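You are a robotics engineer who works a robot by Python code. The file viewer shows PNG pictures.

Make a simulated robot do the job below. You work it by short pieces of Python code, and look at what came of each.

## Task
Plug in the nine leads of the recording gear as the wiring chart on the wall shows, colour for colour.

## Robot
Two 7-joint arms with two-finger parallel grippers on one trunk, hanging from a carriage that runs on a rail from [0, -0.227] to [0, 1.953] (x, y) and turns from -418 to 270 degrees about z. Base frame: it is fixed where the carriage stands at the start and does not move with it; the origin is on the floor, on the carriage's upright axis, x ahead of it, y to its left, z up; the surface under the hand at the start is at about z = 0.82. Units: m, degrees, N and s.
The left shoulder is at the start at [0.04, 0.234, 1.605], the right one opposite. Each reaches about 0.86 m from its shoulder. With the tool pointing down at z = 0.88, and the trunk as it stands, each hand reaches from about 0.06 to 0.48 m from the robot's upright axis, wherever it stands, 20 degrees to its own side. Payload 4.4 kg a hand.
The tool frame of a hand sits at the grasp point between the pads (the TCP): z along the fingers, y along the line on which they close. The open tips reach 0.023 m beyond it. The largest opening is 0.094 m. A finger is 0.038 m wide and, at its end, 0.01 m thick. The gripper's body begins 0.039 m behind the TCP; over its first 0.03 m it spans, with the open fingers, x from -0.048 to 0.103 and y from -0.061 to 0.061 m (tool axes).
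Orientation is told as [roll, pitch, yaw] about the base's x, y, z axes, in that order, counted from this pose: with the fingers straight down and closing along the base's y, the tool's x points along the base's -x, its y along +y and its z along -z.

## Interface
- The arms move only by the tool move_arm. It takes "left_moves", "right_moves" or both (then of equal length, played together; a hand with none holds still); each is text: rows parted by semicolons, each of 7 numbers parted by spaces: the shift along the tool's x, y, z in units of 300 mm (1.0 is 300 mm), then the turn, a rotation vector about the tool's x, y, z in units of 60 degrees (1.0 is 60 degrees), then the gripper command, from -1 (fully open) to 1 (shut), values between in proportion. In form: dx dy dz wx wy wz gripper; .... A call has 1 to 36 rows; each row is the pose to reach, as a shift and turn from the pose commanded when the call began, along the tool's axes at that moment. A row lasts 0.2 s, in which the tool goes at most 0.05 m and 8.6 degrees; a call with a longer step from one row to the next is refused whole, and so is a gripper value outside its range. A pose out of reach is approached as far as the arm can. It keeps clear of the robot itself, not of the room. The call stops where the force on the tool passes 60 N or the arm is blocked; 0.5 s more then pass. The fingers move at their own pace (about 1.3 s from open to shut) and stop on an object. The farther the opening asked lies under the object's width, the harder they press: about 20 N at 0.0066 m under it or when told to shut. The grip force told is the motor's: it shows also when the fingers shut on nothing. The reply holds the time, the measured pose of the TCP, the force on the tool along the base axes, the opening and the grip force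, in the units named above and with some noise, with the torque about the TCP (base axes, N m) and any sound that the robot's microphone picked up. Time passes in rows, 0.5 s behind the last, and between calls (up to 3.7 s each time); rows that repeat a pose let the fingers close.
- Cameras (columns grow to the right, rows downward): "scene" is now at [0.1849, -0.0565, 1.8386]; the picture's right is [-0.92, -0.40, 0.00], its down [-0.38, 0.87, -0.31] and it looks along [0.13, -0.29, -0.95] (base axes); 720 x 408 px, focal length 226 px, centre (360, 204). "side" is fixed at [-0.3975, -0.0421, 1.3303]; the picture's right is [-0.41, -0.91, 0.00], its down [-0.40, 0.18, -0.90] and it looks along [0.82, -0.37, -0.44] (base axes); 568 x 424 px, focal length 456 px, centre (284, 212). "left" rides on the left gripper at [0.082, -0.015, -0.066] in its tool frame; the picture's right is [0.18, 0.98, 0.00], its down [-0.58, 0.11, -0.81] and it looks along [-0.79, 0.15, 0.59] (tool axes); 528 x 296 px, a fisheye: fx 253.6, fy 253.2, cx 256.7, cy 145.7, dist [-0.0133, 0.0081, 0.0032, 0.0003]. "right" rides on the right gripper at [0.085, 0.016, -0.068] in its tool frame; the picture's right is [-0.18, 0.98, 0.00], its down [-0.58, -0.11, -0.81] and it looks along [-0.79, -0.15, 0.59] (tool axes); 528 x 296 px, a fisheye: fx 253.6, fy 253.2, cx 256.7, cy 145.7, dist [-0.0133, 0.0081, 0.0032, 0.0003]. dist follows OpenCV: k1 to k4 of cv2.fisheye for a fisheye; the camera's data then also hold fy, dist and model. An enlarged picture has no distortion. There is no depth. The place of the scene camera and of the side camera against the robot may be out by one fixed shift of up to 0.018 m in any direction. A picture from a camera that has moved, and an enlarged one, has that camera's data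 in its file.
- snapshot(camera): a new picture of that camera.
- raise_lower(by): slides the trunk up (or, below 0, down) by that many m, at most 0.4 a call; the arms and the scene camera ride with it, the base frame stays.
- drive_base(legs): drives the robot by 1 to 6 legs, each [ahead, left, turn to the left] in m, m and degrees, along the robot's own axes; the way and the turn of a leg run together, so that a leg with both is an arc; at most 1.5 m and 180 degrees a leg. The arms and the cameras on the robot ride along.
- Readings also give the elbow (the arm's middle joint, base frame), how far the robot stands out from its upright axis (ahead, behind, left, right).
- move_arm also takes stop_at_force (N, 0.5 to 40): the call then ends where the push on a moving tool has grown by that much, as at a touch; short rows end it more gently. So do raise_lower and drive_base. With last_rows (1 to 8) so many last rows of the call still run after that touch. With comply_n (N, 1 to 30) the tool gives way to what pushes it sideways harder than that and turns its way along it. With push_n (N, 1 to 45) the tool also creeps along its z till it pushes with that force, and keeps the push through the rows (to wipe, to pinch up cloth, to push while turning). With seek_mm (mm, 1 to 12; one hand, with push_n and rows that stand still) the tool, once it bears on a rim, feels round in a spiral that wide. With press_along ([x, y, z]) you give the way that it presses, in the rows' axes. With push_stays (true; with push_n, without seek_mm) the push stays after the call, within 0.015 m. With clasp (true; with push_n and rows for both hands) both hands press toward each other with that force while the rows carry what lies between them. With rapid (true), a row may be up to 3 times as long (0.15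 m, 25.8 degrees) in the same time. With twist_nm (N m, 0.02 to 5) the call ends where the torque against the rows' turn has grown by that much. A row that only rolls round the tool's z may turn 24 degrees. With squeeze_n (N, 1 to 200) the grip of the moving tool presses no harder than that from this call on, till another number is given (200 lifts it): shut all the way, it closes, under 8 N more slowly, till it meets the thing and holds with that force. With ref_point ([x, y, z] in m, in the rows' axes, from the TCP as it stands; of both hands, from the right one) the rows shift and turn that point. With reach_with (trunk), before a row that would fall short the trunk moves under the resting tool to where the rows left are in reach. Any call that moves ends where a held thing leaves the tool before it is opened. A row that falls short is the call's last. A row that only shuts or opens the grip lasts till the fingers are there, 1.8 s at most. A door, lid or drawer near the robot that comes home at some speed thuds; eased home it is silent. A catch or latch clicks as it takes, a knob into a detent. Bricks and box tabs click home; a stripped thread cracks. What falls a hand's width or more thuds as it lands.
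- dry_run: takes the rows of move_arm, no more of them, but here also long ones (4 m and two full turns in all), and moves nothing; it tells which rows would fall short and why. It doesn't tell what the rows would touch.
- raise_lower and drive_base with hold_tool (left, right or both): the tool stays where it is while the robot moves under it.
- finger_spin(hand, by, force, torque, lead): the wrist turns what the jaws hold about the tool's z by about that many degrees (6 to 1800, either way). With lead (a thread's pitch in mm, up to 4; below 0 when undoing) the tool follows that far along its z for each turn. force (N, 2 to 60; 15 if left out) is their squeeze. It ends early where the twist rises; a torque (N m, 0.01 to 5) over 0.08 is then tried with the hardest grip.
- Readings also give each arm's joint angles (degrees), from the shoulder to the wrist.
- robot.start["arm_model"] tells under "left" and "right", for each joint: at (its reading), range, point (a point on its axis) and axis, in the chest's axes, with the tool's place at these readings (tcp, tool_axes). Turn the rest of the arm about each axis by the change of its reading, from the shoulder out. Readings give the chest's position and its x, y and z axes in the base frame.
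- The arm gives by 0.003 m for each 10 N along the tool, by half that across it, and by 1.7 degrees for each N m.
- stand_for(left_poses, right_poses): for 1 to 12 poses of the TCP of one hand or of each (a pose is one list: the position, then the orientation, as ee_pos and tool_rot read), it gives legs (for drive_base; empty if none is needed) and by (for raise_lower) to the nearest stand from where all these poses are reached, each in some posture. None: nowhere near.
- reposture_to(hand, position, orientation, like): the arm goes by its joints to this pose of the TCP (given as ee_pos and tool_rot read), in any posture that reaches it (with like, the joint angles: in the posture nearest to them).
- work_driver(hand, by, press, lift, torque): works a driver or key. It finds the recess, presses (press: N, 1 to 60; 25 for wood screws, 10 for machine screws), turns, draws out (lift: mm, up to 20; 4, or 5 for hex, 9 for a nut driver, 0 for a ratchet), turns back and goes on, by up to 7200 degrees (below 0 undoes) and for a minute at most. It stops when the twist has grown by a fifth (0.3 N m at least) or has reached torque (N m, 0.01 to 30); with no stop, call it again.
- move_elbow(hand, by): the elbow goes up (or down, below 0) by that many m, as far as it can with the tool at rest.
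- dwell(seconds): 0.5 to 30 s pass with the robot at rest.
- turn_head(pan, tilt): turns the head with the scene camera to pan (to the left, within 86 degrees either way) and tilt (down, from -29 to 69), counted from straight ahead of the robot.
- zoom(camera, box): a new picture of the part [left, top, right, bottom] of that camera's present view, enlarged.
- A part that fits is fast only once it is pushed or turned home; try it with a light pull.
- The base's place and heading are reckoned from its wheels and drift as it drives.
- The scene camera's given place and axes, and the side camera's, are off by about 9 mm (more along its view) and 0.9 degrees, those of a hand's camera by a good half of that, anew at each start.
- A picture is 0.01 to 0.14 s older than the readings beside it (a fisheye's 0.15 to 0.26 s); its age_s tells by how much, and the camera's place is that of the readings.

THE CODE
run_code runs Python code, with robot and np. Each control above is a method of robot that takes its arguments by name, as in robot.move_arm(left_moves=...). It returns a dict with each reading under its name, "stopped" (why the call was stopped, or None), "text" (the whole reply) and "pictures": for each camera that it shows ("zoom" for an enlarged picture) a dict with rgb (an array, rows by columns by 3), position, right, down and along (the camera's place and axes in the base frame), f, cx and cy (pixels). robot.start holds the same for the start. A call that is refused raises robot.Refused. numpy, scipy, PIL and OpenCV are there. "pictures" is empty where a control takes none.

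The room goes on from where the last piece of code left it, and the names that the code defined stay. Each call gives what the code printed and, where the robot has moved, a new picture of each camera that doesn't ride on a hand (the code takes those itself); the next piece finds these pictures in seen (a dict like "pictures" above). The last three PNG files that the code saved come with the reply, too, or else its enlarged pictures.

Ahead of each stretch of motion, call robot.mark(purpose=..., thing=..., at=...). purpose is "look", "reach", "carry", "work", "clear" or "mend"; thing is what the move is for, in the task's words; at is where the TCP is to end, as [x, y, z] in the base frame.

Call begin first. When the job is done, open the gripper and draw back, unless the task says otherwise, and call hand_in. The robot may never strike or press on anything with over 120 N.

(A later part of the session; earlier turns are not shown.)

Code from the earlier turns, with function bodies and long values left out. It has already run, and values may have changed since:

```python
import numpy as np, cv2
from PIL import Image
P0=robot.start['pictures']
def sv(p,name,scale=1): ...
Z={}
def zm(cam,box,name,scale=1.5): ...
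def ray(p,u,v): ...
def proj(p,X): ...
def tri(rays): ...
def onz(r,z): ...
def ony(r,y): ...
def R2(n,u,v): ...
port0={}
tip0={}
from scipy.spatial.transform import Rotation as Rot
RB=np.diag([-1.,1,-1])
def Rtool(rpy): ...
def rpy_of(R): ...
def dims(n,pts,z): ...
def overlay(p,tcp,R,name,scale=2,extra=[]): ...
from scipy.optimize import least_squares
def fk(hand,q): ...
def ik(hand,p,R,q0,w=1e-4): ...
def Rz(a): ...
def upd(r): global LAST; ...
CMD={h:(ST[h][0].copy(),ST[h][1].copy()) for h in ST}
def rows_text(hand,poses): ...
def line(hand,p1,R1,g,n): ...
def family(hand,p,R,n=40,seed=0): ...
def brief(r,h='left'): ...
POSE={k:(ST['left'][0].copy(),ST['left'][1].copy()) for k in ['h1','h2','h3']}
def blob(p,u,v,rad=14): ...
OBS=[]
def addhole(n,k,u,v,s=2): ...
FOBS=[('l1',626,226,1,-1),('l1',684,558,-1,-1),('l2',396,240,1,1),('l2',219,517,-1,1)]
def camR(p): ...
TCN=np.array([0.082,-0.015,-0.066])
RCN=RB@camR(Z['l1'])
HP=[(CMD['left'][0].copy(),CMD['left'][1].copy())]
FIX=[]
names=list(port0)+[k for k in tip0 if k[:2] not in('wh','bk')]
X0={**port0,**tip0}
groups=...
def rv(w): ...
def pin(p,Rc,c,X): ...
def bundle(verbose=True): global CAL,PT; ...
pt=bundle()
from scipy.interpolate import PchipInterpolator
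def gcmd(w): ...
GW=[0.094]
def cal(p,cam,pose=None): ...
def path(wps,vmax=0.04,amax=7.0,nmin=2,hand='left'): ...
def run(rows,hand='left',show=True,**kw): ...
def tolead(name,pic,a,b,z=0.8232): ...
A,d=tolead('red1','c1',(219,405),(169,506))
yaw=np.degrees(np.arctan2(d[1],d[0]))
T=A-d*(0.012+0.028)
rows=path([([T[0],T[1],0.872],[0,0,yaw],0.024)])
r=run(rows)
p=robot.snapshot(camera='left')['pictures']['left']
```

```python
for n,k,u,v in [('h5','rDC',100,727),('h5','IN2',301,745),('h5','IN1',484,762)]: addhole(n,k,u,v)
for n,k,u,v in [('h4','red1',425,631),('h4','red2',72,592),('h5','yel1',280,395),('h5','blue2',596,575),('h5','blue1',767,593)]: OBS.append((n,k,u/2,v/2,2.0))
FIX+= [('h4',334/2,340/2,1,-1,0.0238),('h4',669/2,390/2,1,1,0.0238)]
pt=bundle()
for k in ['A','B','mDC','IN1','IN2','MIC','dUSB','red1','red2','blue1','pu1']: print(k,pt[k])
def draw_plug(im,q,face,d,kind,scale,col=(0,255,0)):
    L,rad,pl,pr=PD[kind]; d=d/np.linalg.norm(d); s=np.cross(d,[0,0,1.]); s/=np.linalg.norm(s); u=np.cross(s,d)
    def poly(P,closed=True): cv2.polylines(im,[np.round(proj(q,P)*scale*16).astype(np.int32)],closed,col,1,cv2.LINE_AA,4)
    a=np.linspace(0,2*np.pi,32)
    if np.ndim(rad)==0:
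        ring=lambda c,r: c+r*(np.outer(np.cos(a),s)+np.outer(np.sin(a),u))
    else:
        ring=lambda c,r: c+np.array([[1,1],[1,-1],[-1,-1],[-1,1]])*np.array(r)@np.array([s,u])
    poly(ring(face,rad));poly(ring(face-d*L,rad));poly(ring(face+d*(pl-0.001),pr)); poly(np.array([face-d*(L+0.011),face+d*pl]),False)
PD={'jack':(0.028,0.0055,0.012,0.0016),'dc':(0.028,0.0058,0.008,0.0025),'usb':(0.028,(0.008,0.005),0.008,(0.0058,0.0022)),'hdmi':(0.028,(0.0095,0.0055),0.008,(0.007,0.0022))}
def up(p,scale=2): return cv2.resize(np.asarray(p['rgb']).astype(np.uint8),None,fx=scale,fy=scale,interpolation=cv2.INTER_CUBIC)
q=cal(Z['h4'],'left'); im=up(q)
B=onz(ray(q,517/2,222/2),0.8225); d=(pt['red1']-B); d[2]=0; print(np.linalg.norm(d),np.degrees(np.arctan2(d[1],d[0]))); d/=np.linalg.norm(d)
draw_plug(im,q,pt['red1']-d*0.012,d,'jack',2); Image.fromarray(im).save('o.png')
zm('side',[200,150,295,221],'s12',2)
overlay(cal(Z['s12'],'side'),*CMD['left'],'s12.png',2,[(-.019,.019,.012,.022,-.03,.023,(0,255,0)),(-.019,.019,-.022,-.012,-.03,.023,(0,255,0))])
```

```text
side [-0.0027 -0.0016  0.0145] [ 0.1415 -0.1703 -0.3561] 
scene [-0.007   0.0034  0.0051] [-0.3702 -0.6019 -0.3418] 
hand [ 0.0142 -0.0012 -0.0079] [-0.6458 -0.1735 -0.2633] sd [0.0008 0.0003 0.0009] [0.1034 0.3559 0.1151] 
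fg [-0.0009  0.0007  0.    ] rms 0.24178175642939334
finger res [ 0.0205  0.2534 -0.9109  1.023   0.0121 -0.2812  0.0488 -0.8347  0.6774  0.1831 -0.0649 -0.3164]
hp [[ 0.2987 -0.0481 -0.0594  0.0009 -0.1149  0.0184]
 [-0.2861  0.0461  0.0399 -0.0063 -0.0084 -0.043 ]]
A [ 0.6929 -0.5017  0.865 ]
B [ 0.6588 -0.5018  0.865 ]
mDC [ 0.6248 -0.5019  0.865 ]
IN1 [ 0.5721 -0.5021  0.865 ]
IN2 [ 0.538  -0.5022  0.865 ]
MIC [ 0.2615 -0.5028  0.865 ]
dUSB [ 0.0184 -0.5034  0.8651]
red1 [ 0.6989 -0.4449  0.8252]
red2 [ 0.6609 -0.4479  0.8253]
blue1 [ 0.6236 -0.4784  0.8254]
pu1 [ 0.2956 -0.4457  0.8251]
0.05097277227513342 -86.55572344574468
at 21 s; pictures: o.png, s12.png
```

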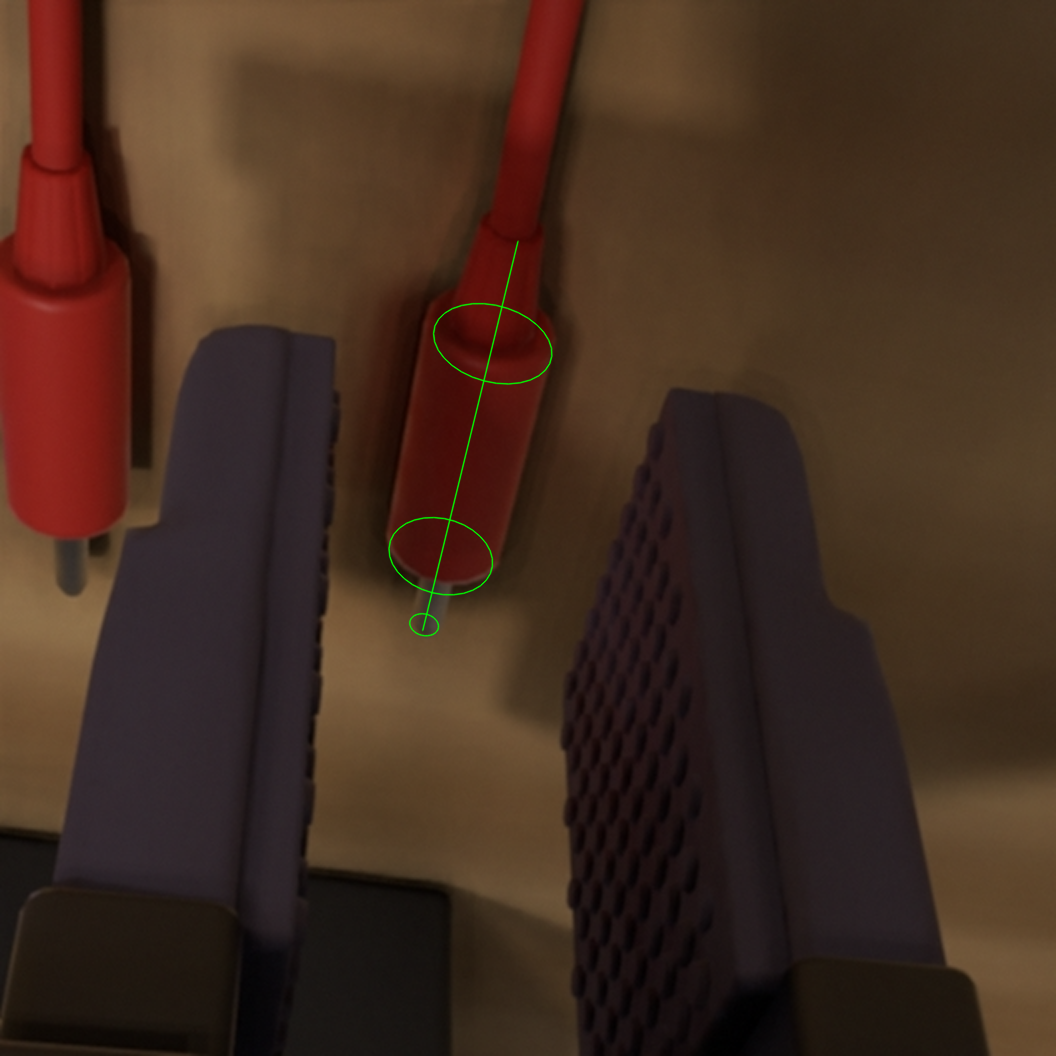

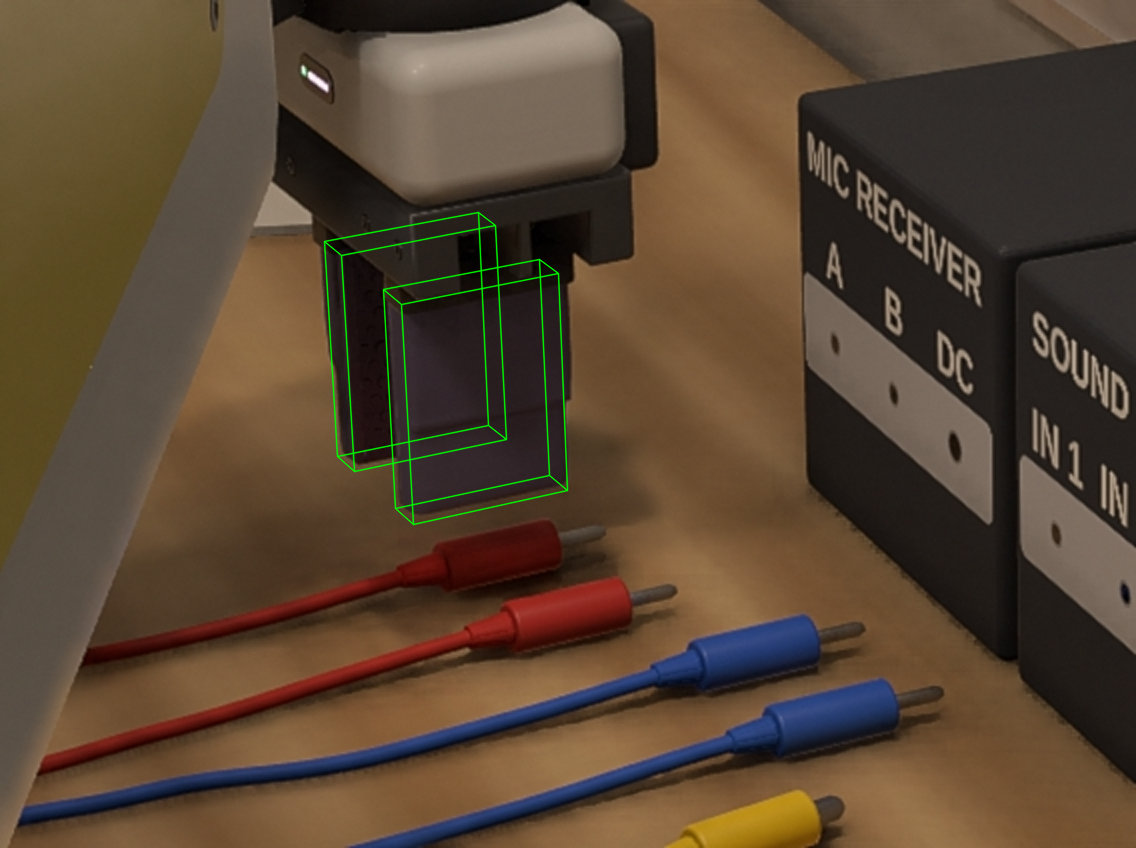

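```python
PD['jack']=(0.028,0.0058,0.013,0.0016)
ZT=0.8195; ZPICK=0.8438; YAWP=-89.86; NRM=np.array([np.cos(np.radians(YAWP)),np.sin(np.radians(YAWP)),0])
PORT={k:PT[k].copy() for k in port0}
G={}
def dirv(yaw): return np.array([np.cos(np.radians(yaw)),np.sin(np.radians(yaw)),0])
def pick(face,yaw,kind,thing,off=0.029,w=None,via=[]):
    T=np.array(face)-dirv(yaw)*off; T[2]=ZPICK; w=w or GW[0]
    robot.mark(purpose='reach',thing=thing,at=[float(x) for x in T])
    rows=path(via+[(T,[0,0,yaw],w)],vmax=0.02,nmin=3)
    rows+= [rows[-1],(rows[-1][0],rows[-1][1],1.0)]
    r=run(rows)
    G.update(kind=kind,off=off,dz=ZPICK-face[2],thing=thing,w=r['left_grip_width'],dx=0.0)
    return r
def tcp_for(port,gap):
    # TCP so that the plug's face is gap in front of the panel
    return PORT[port]-NRM*(G['off']+gap)+[G['dx'],0,G['dz']]
def carry(port,via,clear=0.005):
    T=tcp_for(port,PD[G['kind']][2]+clear); G['port']=port
    robot.mark(purpose='carry',thing=G['thing'],at=[float(x) for x in T])
    rows=path([(v,[0,0,YAWP],0.0) for v in via]+[(T,[0,0,YAWP],0.0)],vmax=0.03)
    return run(rows)
def zoom_at(cam,X,half,name,scale=2,show=True):
    base=dict(P0[cam]) if cam!='scene' else robot.snapshot(camera='scene')['pictures']['scene']
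    u,v=proj(cal(base,cam),X); H,W=np.asarray(base['rgb']).shape[:2]
    hh=half if cam=='left' else half*H/W
    u=np.clip(u,half,W-half);v=np.clip(v,hh,H-hh)
    z=robot.zoom(camera=cam,box=[int(round(u-half)),int(round(v-hh)),int(round(u+half)),int(round(v+hh))])['pictures']['zoom']
    Z[name]=z; q=cal(z,cam)
    if show: sv(z,name+'.png',scale)
    return q
def look_port(port,half=40):
    P,R=CMD['left']; d=-R[:,0]; face=P+d*G['off']+R[:,2]*G['dz']-np.array([G['dx'],0,0])
    for cam,hf in(('side',half),('left',60)):
        q=zoom_at(cam,PORT[port]+([0,0.015,0] if cam=='side' else [0,0.02,0]),hf,'k'+cam,show=False); im=up(q)
        im0=im.copy(); draw_plug(im,q,face,d,G['kind'],2)
        for k in PORT:
            cv2.drawMarker(im,tuple(np.round(proj(q,PORT[k])*2).astype(int)),(255,0,255),cv2.MARKER_CROSS,14,1)
        Image.fromarray(cv2.addWeighted(im,0.55,im0,0.45,0)).save('k'+cam+'.png')
d=dirv(-86.4); face=pt['red1']-d*0.013
r=pick(face,-86.4,'jack','red lead, first plug')
if r['left_grip_width']>0.007:
    P=CMD['left'][0]
    r=carry('A',[P+[-0.001,-0.012,0.03]])
    look_port('A')
```

```text
t 22.8 stop None | left [0.6962, -0.4025, 0.8434] [0.0, 0.3, -86.5] F [-0.4, -0.3, 0.5] M [-0.01, 0.01, 0.01] w 0.0106 gf 19.7 elb [0.5078, -0.154, 1.1016] q [-43.5, 41.7, 53.3, 65.4, 60.1, -75.9, -28.8]
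  >> ["left joints allow a turn about the tool's z of: [150.0, -270.0]"]
t 24.1 stop None | left [0.6925, -0.455, 0.8837] [-0.1, 0.3, -89.9] F [0.6, -0.7, -0.8] M [-0.04, 0.01, -0.02] w 0.0106 gf 19.9 elb [0.5212, -0.1892, 1.1189] q [-41.7, 47.7, 52.6, 65.4, 61.2, -80.1, -27.8]
  >> ["left joints allow a turn about the tool's z of: [150.0, -260.0]"]
at 24 s; pictures: scene, side, kside.png, kleft.png
```

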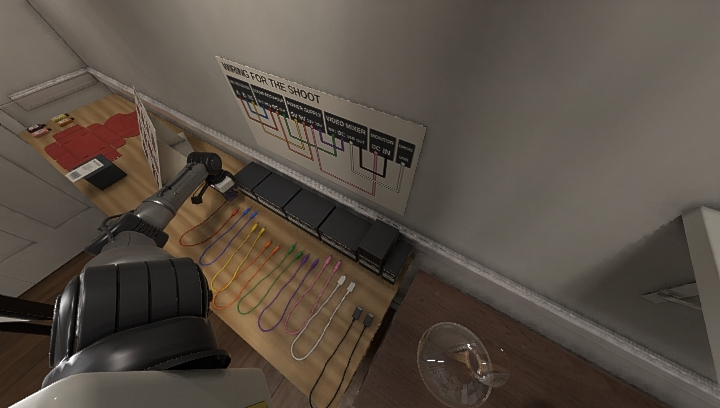

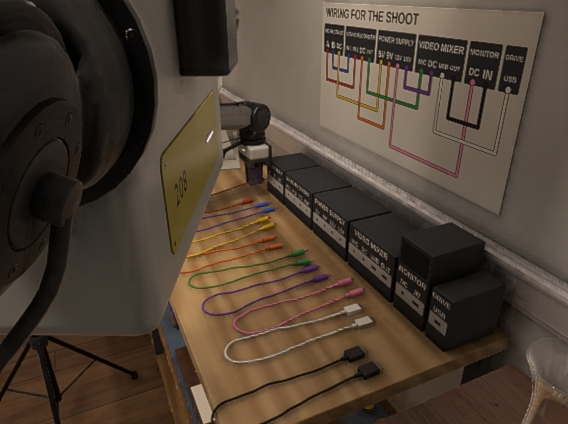

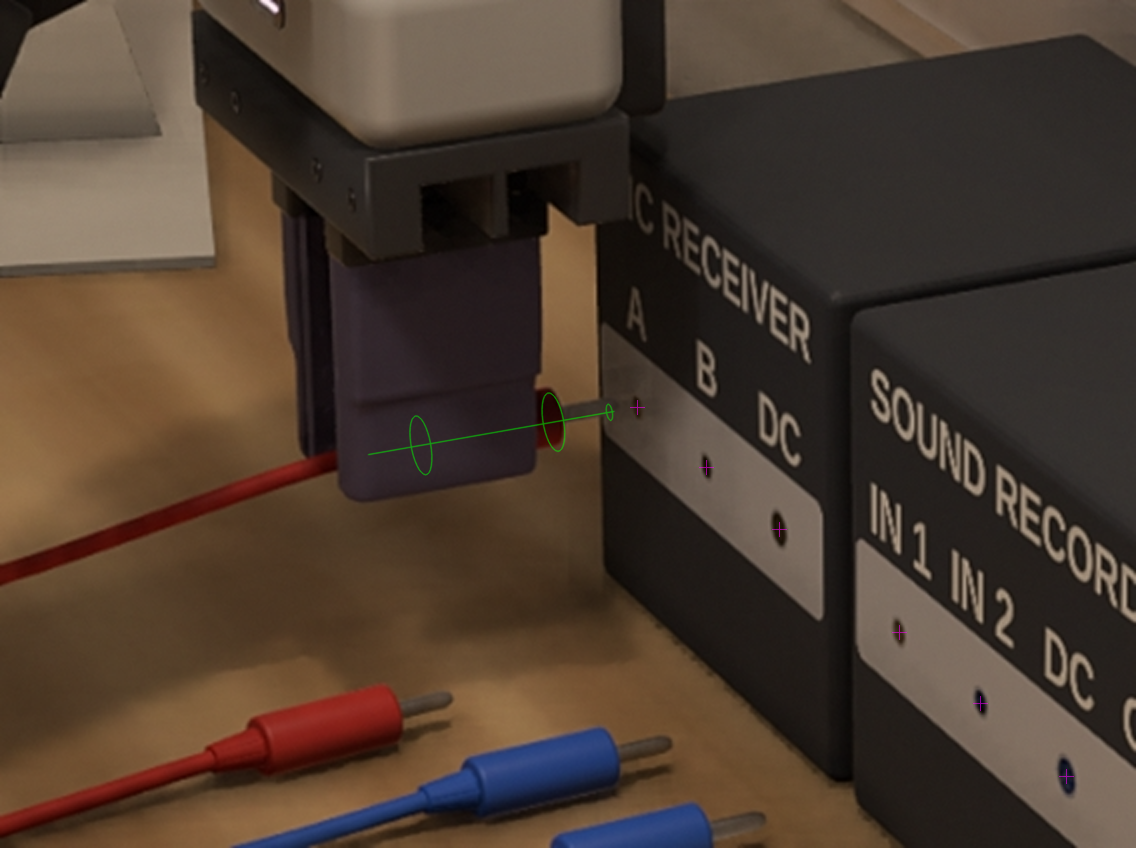

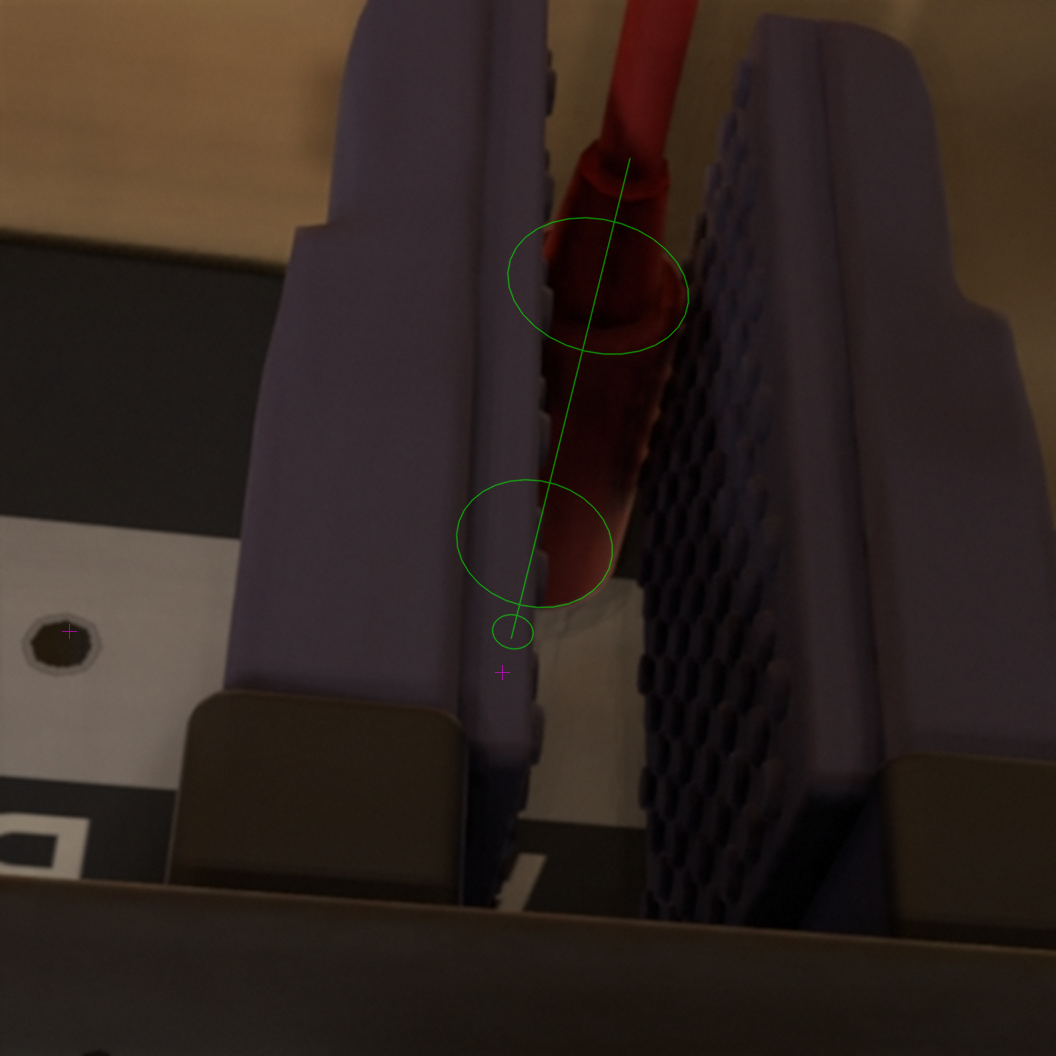

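```python
FILLED=set()
HS={k:(0.0045,0.0045) for k in ['A','B','IN1','IN2','rOUT','MIC']}
HS.update({k:(0.0062,0.0062) for k in ['mDC','rDC','5V','9V','12V','15V','vDC','oDC']})
HS.update({'vUSB':(0.013,0.006),'dUSB':(0.013,0.006),'vOUT':(0.015,0.006),'oIN':(0.015,0.006)})
def plane_view(q,c,ex,ey,hx,hy,res):
    xs=np.arange(-hx,hx+res/2,res); ys=np.arange(-hy,hy+res/2,res)
    XX,YY=np.meshgrid(xs,ys); P=np.asarray(c)+XX[...,None]*np.asarray(ex)+YY[...,None]*np.asarray(ey)
    U=(proj(q,P)-0.5).astype(np.float32)
    return cv2.remap(np.asarray(q['rgb']).astype(np.uint8),U[...,0],U[...,1],cv2.INTER_CUBIC,borderValue=(0,0,0)),xs,ys
EX=np.array([-NRM[1],NRM[0],0])
def find_hole(q,k):
    im,xs,ys=plane_view(q,PORT[k],EX,[0,0,-1],0.012,0.0075,0.0001)
    g=cv2.GaussianBlur(im.astype(float).mean(2),(0,0),1.5)
    hi=np.percentile(g,60); lo=g[50:100,95:145].min()
    if hi-lo<15: return None
    m=(g<lo+0.55*(hi-lo)).astype(np.uint8); n,lab,st,cen=cv2.connectedComponentsWithStats(m)
    best=None
    for i in range(1,n):
        x,y,w,h,a=st[i]
        if x==0 or y==0 or x+w==m.shape[1] or y+h==m.shape[0]: continue
        if abs(w*1e-4-HS[k][0])>0.0013 or abs(h*1e-4-HS[k][1])>0.0013 or a<0.7*w*h: continue
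        best=(xs[0]+cen[i][0]*1e-4,ys[0]+cen[i][1]*1e-4,w/10,h/10)
    if best is None: return None
    X=PORT[k]+EX*best[0]+np.array([0,0,-1])*best[1]
    return proj(q,X),best
HOBS=[]
def locate(verbose=True,reach=0.2):
    P,R=CMD['left']; obs=[]; base=cal(P0['left'],'left')
    for k in PORT:
        if k in FILLED or abs(PORT[k][0]-P[0])>reach: continue
        u,v=proj(base,PORT[k])
        if not(15<u<513 and 15<v<281): continue
        q=zoom_at('left',PORT[k],30,'tmp',show=False); f=find_hole(q,k)
        if f is not None: obs.append((k,q,f[0],f[1]))
    def res(x):
        Rr=rv(x[3:])@R; c=P+x[:3]+Rr@CAL['tm']; Rc=Rr@CAL['Rm']; out=[]
        for k,q,uv,b in obs:
            dist=np.linalg.norm(PORT[k]-c); d1=Rc@np.array([(uv[0]-q['cx'])/q['f'],(uv[1]-q['cy'])/q['f'],1]); d1/=np.linalg.norm(d1)
            out+=list(np.cross(d1,(PORT[k]-c)/dist)*dist/0.00012)
        return np.r_[out,x[:3]/0.0008,x[3:]/0.003]
    s=least_squares(res,np.zeros(6),x_scale=0.001,loss='soft_l1',f_scale=2); x=s.x
    if verbose:
        print('holes',[(k,np.round(np.array(b)*[1e3,1e3,1,1],1).tolist()) for k,q,uv,b in obs])
        print('hand delta mm',np.round(x[:3]*1e3,2),'deg',np.round(np.degrees(x[3:]),2),'res',np.round(np.abs(s.fun[:3*len(obs)]).max(),1) if obs else None)
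    HOBS.append((P.copy(),R.copy(),[(k,{a:q[a] for a in('f','cx','cy')},uv) for k,q,uv,b in obs]))
    return P+x[:3],rv(x[3:])@R
Pe,Re=locate()
q=zoom_at('side',PORT['A']+[0,0.012,0],16,'ks',show=False); print(q['f'])
im=up(q); im0=im.copy(); face=Pe-Re[:,0]*G['off']+Re[:,2]*G['dz']; draw_plug(im,q,face,-Re[:,0],'jack',2)
cv2.drawMarker(im,tuple(np.round(proj(q,PORT['A'])*2).astype(int)),(255,0,255),cv2.MARKER_CROSS,14,1)
Image.fromarray(cv2.addWeighted(im,0.55,im0,0.45,0)).save('ks.png')
print('face',face,'port',PORT['A'])
```

```text
holes [('B', [-0.4, -1.3, 4.7, 4.5]), ('mDC', [0.3, -1.3, 6.9, 6.6]), ('IN1', [0.9, -1.3, 4.8, 4.6]), ('IN2', [1.6, -1.4, 4.8, 4.5]), ('rDC', [2.2, -1.3, 6.9, 6.6])]
hand delta mm [ 0.64  1.77 -0.12] deg [ 0.02  0.06 -0.14] res 0.9
7288.0
face [ 0.6934 -0.4819  0.8649] port [ 0.6929 -0.5017  0.865 ]
at 24 s; pictures: ks.png
```

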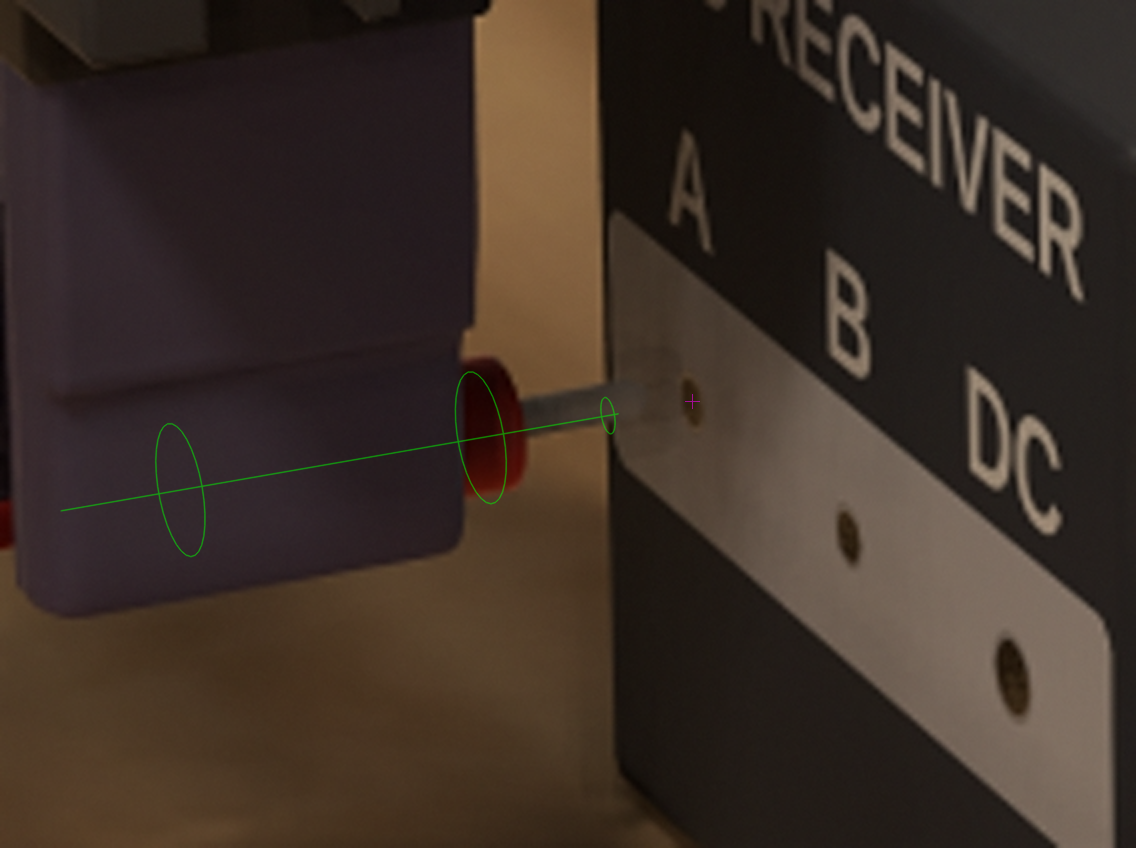

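```python
def push_rows(corr,dist,lead=0.003,step=0.002,hold=2):
    P,R=CMD['left']; rows=[]; s=0
    n=int(np.ceil((dist-lead)/step))
    rows.append((P+np.array(corr)*0.7+NRM*lead*0.45,R,1.0)); rows.append((P+np.array(corr)+NRM*lead,R,1.0))
    for i in range(1,n+1): rows.append((P+np.array(corr)+NRM*(lead+(dist-lead)*i/n),R,1.0))
    return rows+[rows[-1]]*hold
rows=push_rows([-0.0006,0,-0.0010],0.0187+0.002)
robot.mark(purpose='work',thing='red lead into MIC RECEIVER A',at=[float(x) for x in rows[-1][0]])
r=run(rows,stop_at_force=20)
print(CMD['left'][0]); Pe,Re=locate(); print(Pe)
q=zoom_at('side',PORT['A']+[0,0.012,0],24,'ks')
q=zoom_at('scene',PORT['A']+[0,0.012,0],30,'kc')
```

```text
t 26.8 stop None | left [0.6919, -0.4693, 0.8826] [-0.1, 0.7, -90.1] F [-2.5, 12.2, 5.3] M [0.03, 0.07, -0.14] w 0.0106 gf 19.7 elb [0.5185, -0.2051, 1.1203] q [-39.0, 49.7, 50.5, 62.7, 61.2, -80.2, -28.0]
  >> ["left joints allow a turn about the tool's z of: [150.0, -260.0]"]
[ 0.6922 -0.4754  0.8827]
holes [('B', [0.0, -4.4, 4.6, 4.4])]
hand delta mm [ 0.16  1.3  -3.39] deg [ 0.04 -0.04 -0.02] res 0.3
[ 0.6923 -0.4741  0.8793]
at 27 s; pictures: scene, side, ks.png, kc.png
```

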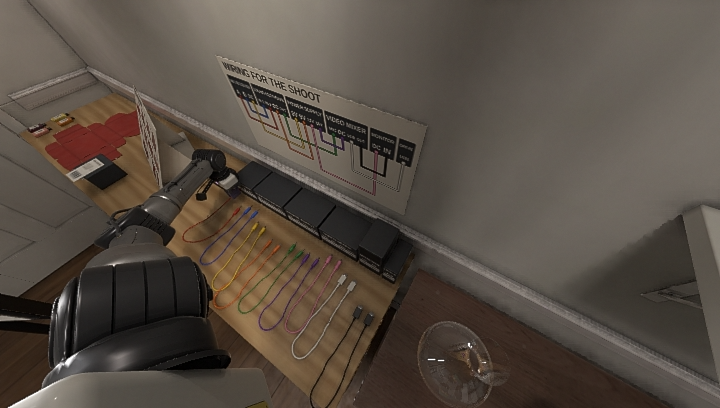

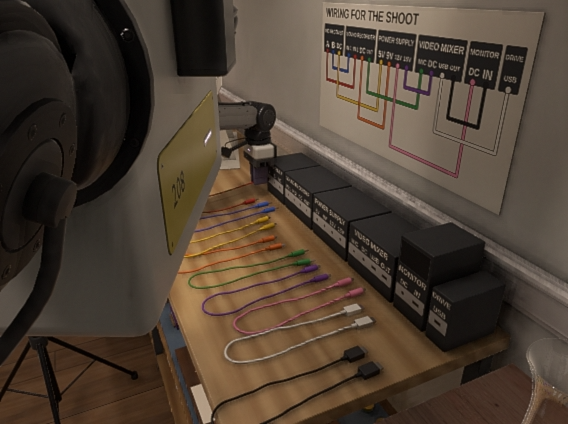

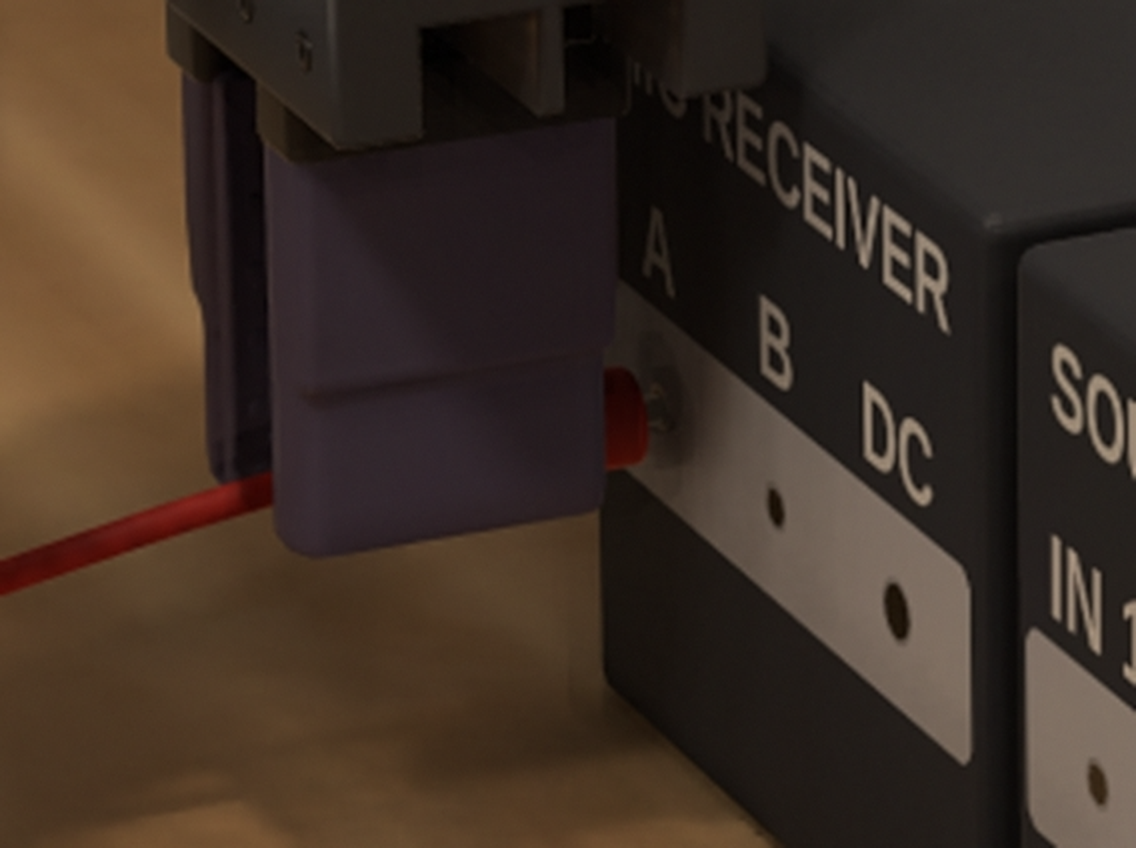

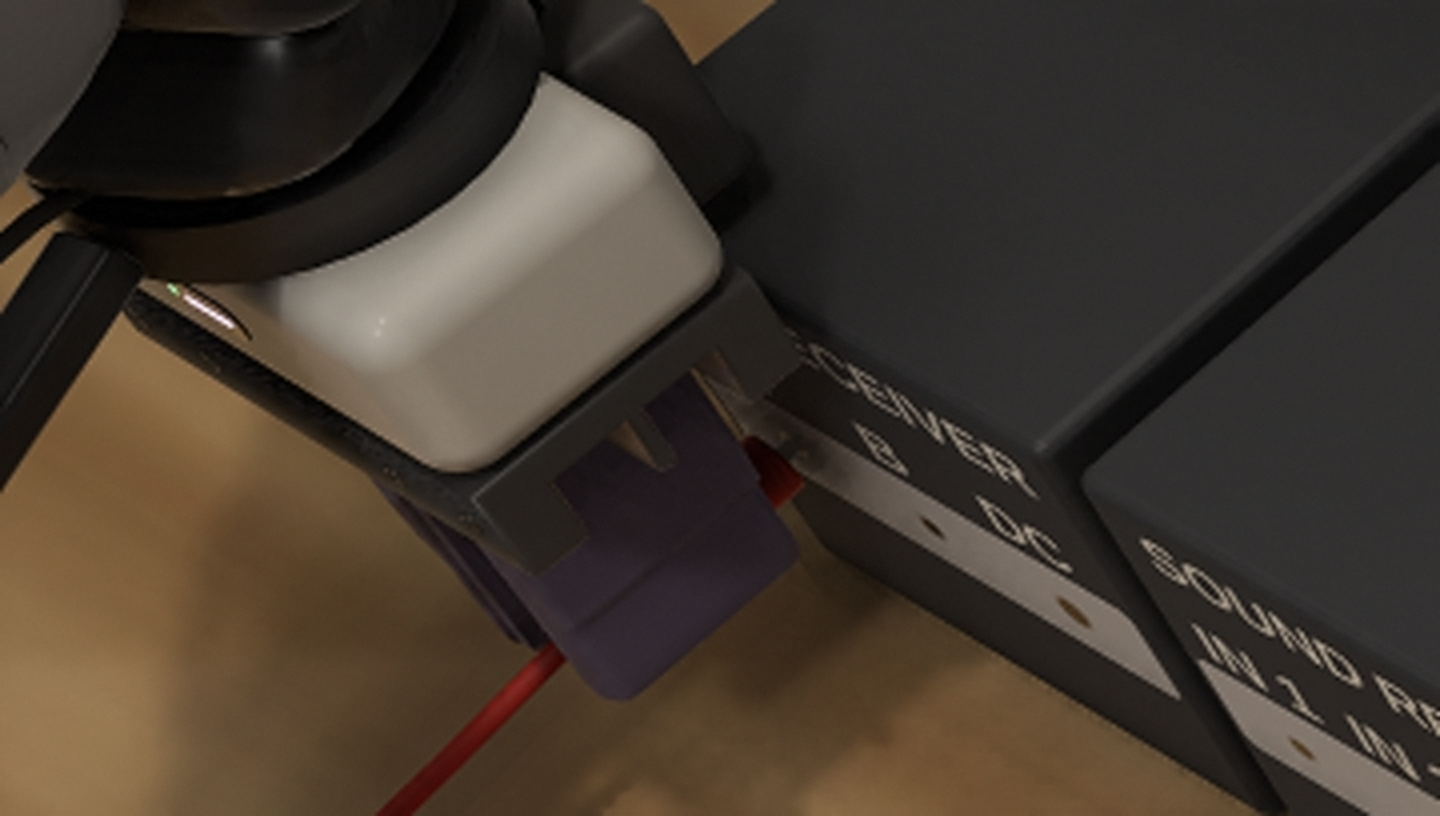

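```python
P,R=CMD['left']
rows=[(P+np.array([-0.0005,0,0.0012])*min(1,i/2)+NRM*0.0015*i,R,1.0) for i in range(1,5)]; rows+=[rows[-1]]*2
robot.mark(purpose='work',thing='red lead into MIC RECEIVER A',at=[float(x) for x in rows[-1][0]])
r=run(rows,stop_at_force=18)
print(CMD['left'][0])
q=zoom_at('side',PORT['A']+[0,0.012,0],24,'ks')
```

```text
t 28.2 stop None | left [0.6916, -0.4736, 0.8835] [-0.1, 1.2, -89.9] F [-1.8, 15.7, 5.1] M [0.08, 0.04, -0.08] w 0.0106 gf 20.3 elb [0.5195, -0.213, 1.1215] q [-38.2, 50.4, 49.7, 61.9, 61.0, -80.4, -27.7]
  >> ["left joints allow a turn about the tool's z of: [150.0, -260.0]", 'heard: snap']
[ 0.6917 -0.4814  0.8839]
at 28 s; pictures: scene, side, ks.png
```

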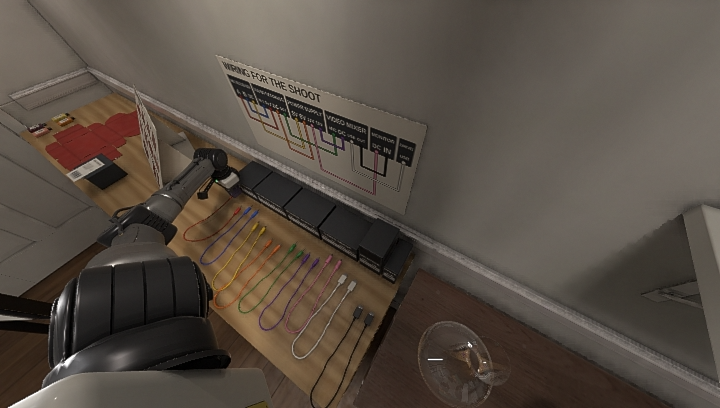

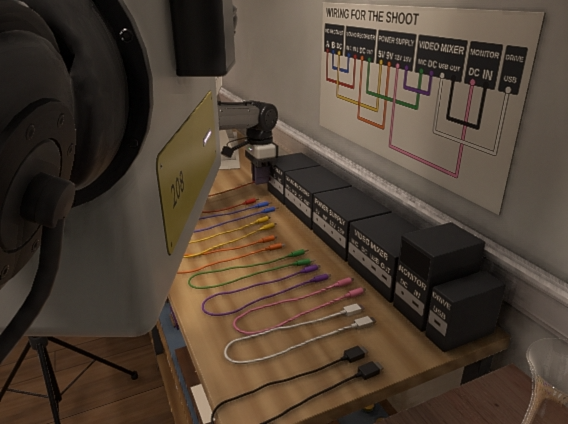

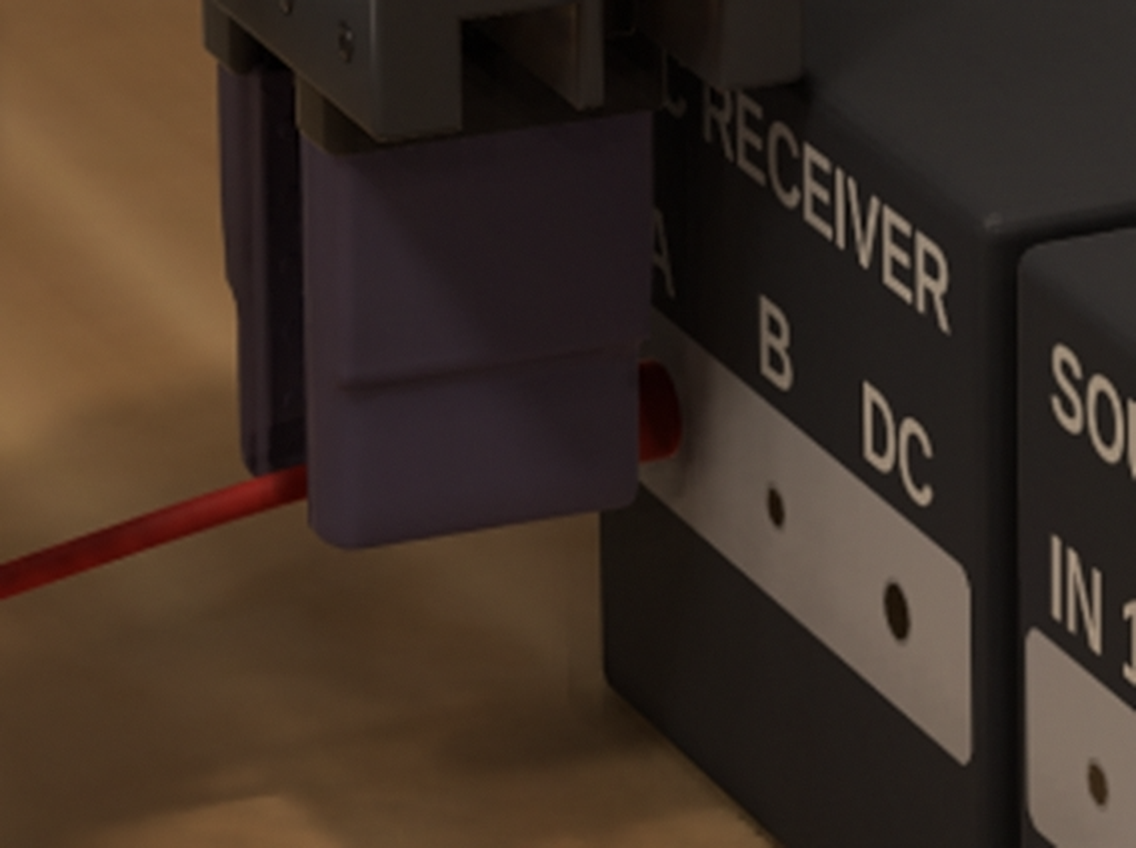

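```python
P,R=CMD['left']
T=np.array([0.6920,-0.4720,0.8834])
rows=[(P+(T-P)*s,R,1.0) for s in(0.5,0.85,1,1,1)]
robot.mark(purpose='work',thing='light pull on the red plug in A',at=[float(x) for x in T])
r=run(rows)
Pe,Re=locate(); print(Pe)
q=zoom_at('side',PORT['A']+[0,0.012,0],24,'ks')
```

```text
t 29.3 stop None | left [0.6915, -0.4734, 0.8832] [0.0, 0.6, -89.8] F [1.4, -2.0, -3.5] M [0.13, -0.04, 0.04] w 0.0106 gf 20.0 elb [0.5188, -0.2044, 1.117] q [-38.8, 49.7, 50.3, 62.6, 61.0, -80.0, -27.7]
  >> ["left joints allow a turn about the tool's z of: [150.0, -260.0]"]
holes [('B', [-1.0, 0.3, 4.9, 4.6]), ('mDC', [-1.4, 0.2, 7.1, 6.8]), ('IN1', [-2.4, 0.2, 4.9, 4.7]), ('IN2', [-2.9, 0.2, 5.0, 4.7])]
hand delta mm [ 0.68 -1.47 -0.83] deg [ 0.   -0.12  0.16] res 0.6
[ 0.6927 -0.4735  0.8826]
at 29 s; pictures: scene, side, ks.png
```

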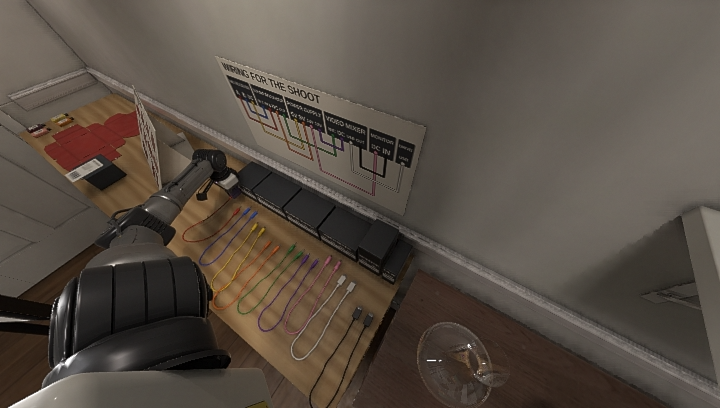

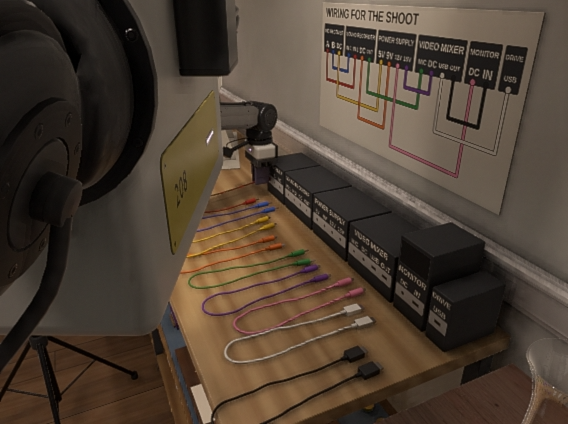

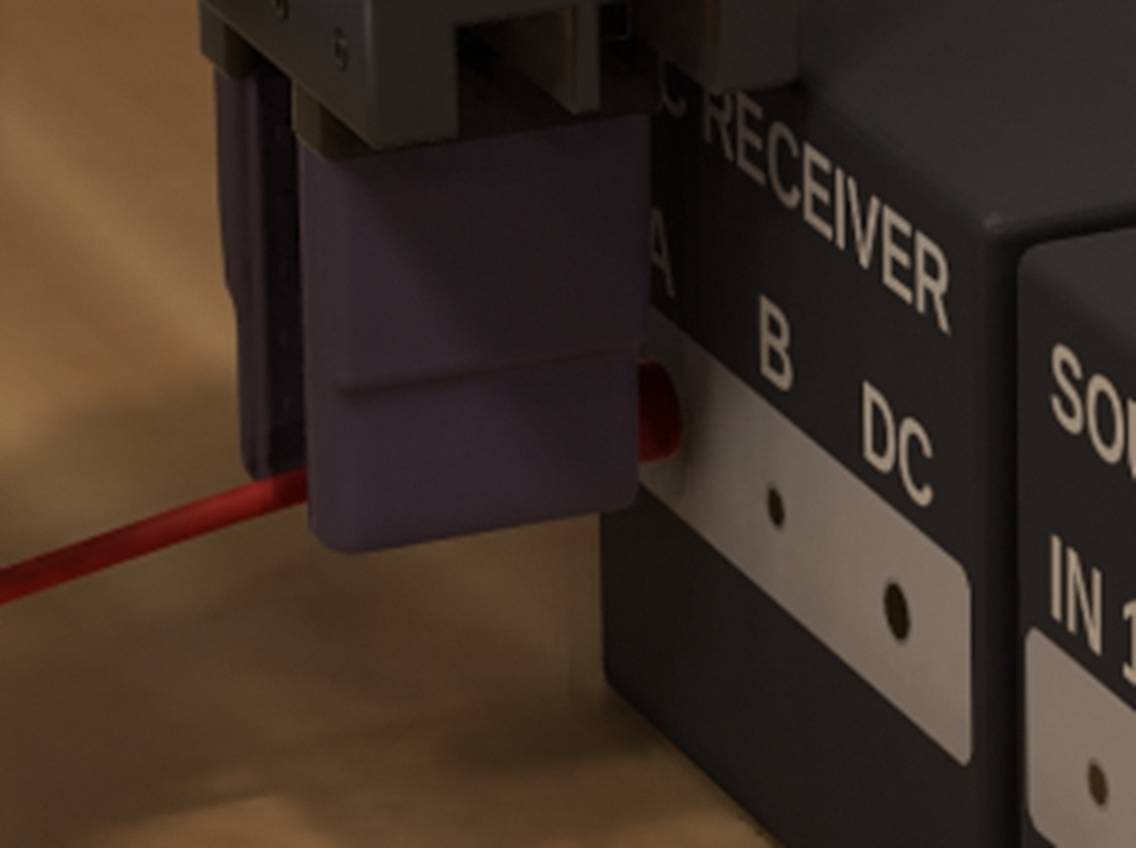

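```python
def release_to(T,yaw,thing,w=0.022,wopen=None,zc=0.912,via=None):
    P,R=CMD['left']; wopen=wopen or (G['w']+0.009)
    robot.mark(purpose='clear',thing=G['thing'],at=[float(x) for x in P+[0,0.006,zc-P[2]]])
    FILLED.add(G['port'])
    r=run([(P,R,gcmd(wopen))],show=False)
    robot.mark(purpose='reach',thing=thing,at=[float(x) for x in T])
    wps=[(np.array([P[0],P[1]+0.005,zc-0.008]),R,wopen)]
    wps+= via if via is not None else [(np.array([T[0],T[1]-0.002,zc]),[0,0,yaw],w)]
    wps+=[(np.array(T),[0,0,yaw],w)]
    return run(path(wps,vmax=0.04))
def topview(q,x0,x1,y0,y1,z,name,res=0.0002,grid=0.01):
    # plan view as seen from the robot: +x to the left, wall at the top
    im,xs,ys=plane_view(q,[(x0+x1)/2,(y0+y1)/2,z],[-1,0,0],[0,1,0],(x1-x0)/2,(y1-y0)/2,res)
    im=im.copy()
    for x in np.arange(np.ceil(x0/grid)*grid,x1,grid):
        u=int(round((x1-x)/res)); cv2.line(im,(u,0),(u,8),(255,255,255),1); cv2.putText(im,'%d'%round(x*1000),(u-12,20),0,0.35,(255,255,255),1)
    for y in np.arange(np.ceil(y0/grid)*grid,y1,grid):
        v=int(round((y-y0)/res)); cv2.line(im,(0,v),(8,v),(255,255,255),1); cv2.putText(im,'%d'%round(y*1000),(10,v+4),0,0.35,(255,255,255),1)
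    if name: Image.fromarray(im).save(name)
    return im
A,d=tolead('blue2','c1',(495,429),(445,532),0.8253); yaw=np.degrees(np.arctan2(d[1],d[0])); T=A-d*(0.013+0.029); T[2]=0.875
r=release_to(T,yaw,'blue lead, first plug')
Pe,Re=locate()
q=zoom_at('left',A-d*0.02,62,'hv')
q=zoom_at('side',[0.66,-0.43,0.84],52,'ks')
```

```text
blue2 [ 0.5856 -0.4809  0.8253] yaw -87.3
  >> ["left joints allow a turn about the tool's z of: [150.0, -260.0]"]
t 33.0 stop None | left [0.5849, -0.4382, 0.8752] [0.0, 0.1, -87.2] F [0.9, -0.1, 0.0] M [0.0, -0.03, 0.0] w 0.0219 gf 0.0 elb [0.4936, -0.1288, 1.0915] q [-44.7, 37.2, 50.2, 91.2, 54.9, -84.1, -8.5]
  >> ["left joints allow a turn about the tool's z of: [170.0, -280.0]"]
holes [('IN2', [-1.7, -0.2, 4.8, 4.7]), ('rDC', [-1.5, -0.2, 7.0, 6.8]), ('rOUT', [-1.5, -0.3, 4.9, 4.7]), ('5V', [-1.4, -0.4, 7.0, 6.7])]
hand delta mm [1.69 0.27 0.03] deg [ 0.   -0.08 -0.02] res 0.5
at 33 s; pictures: scene, side, hv.png, ks.png
```

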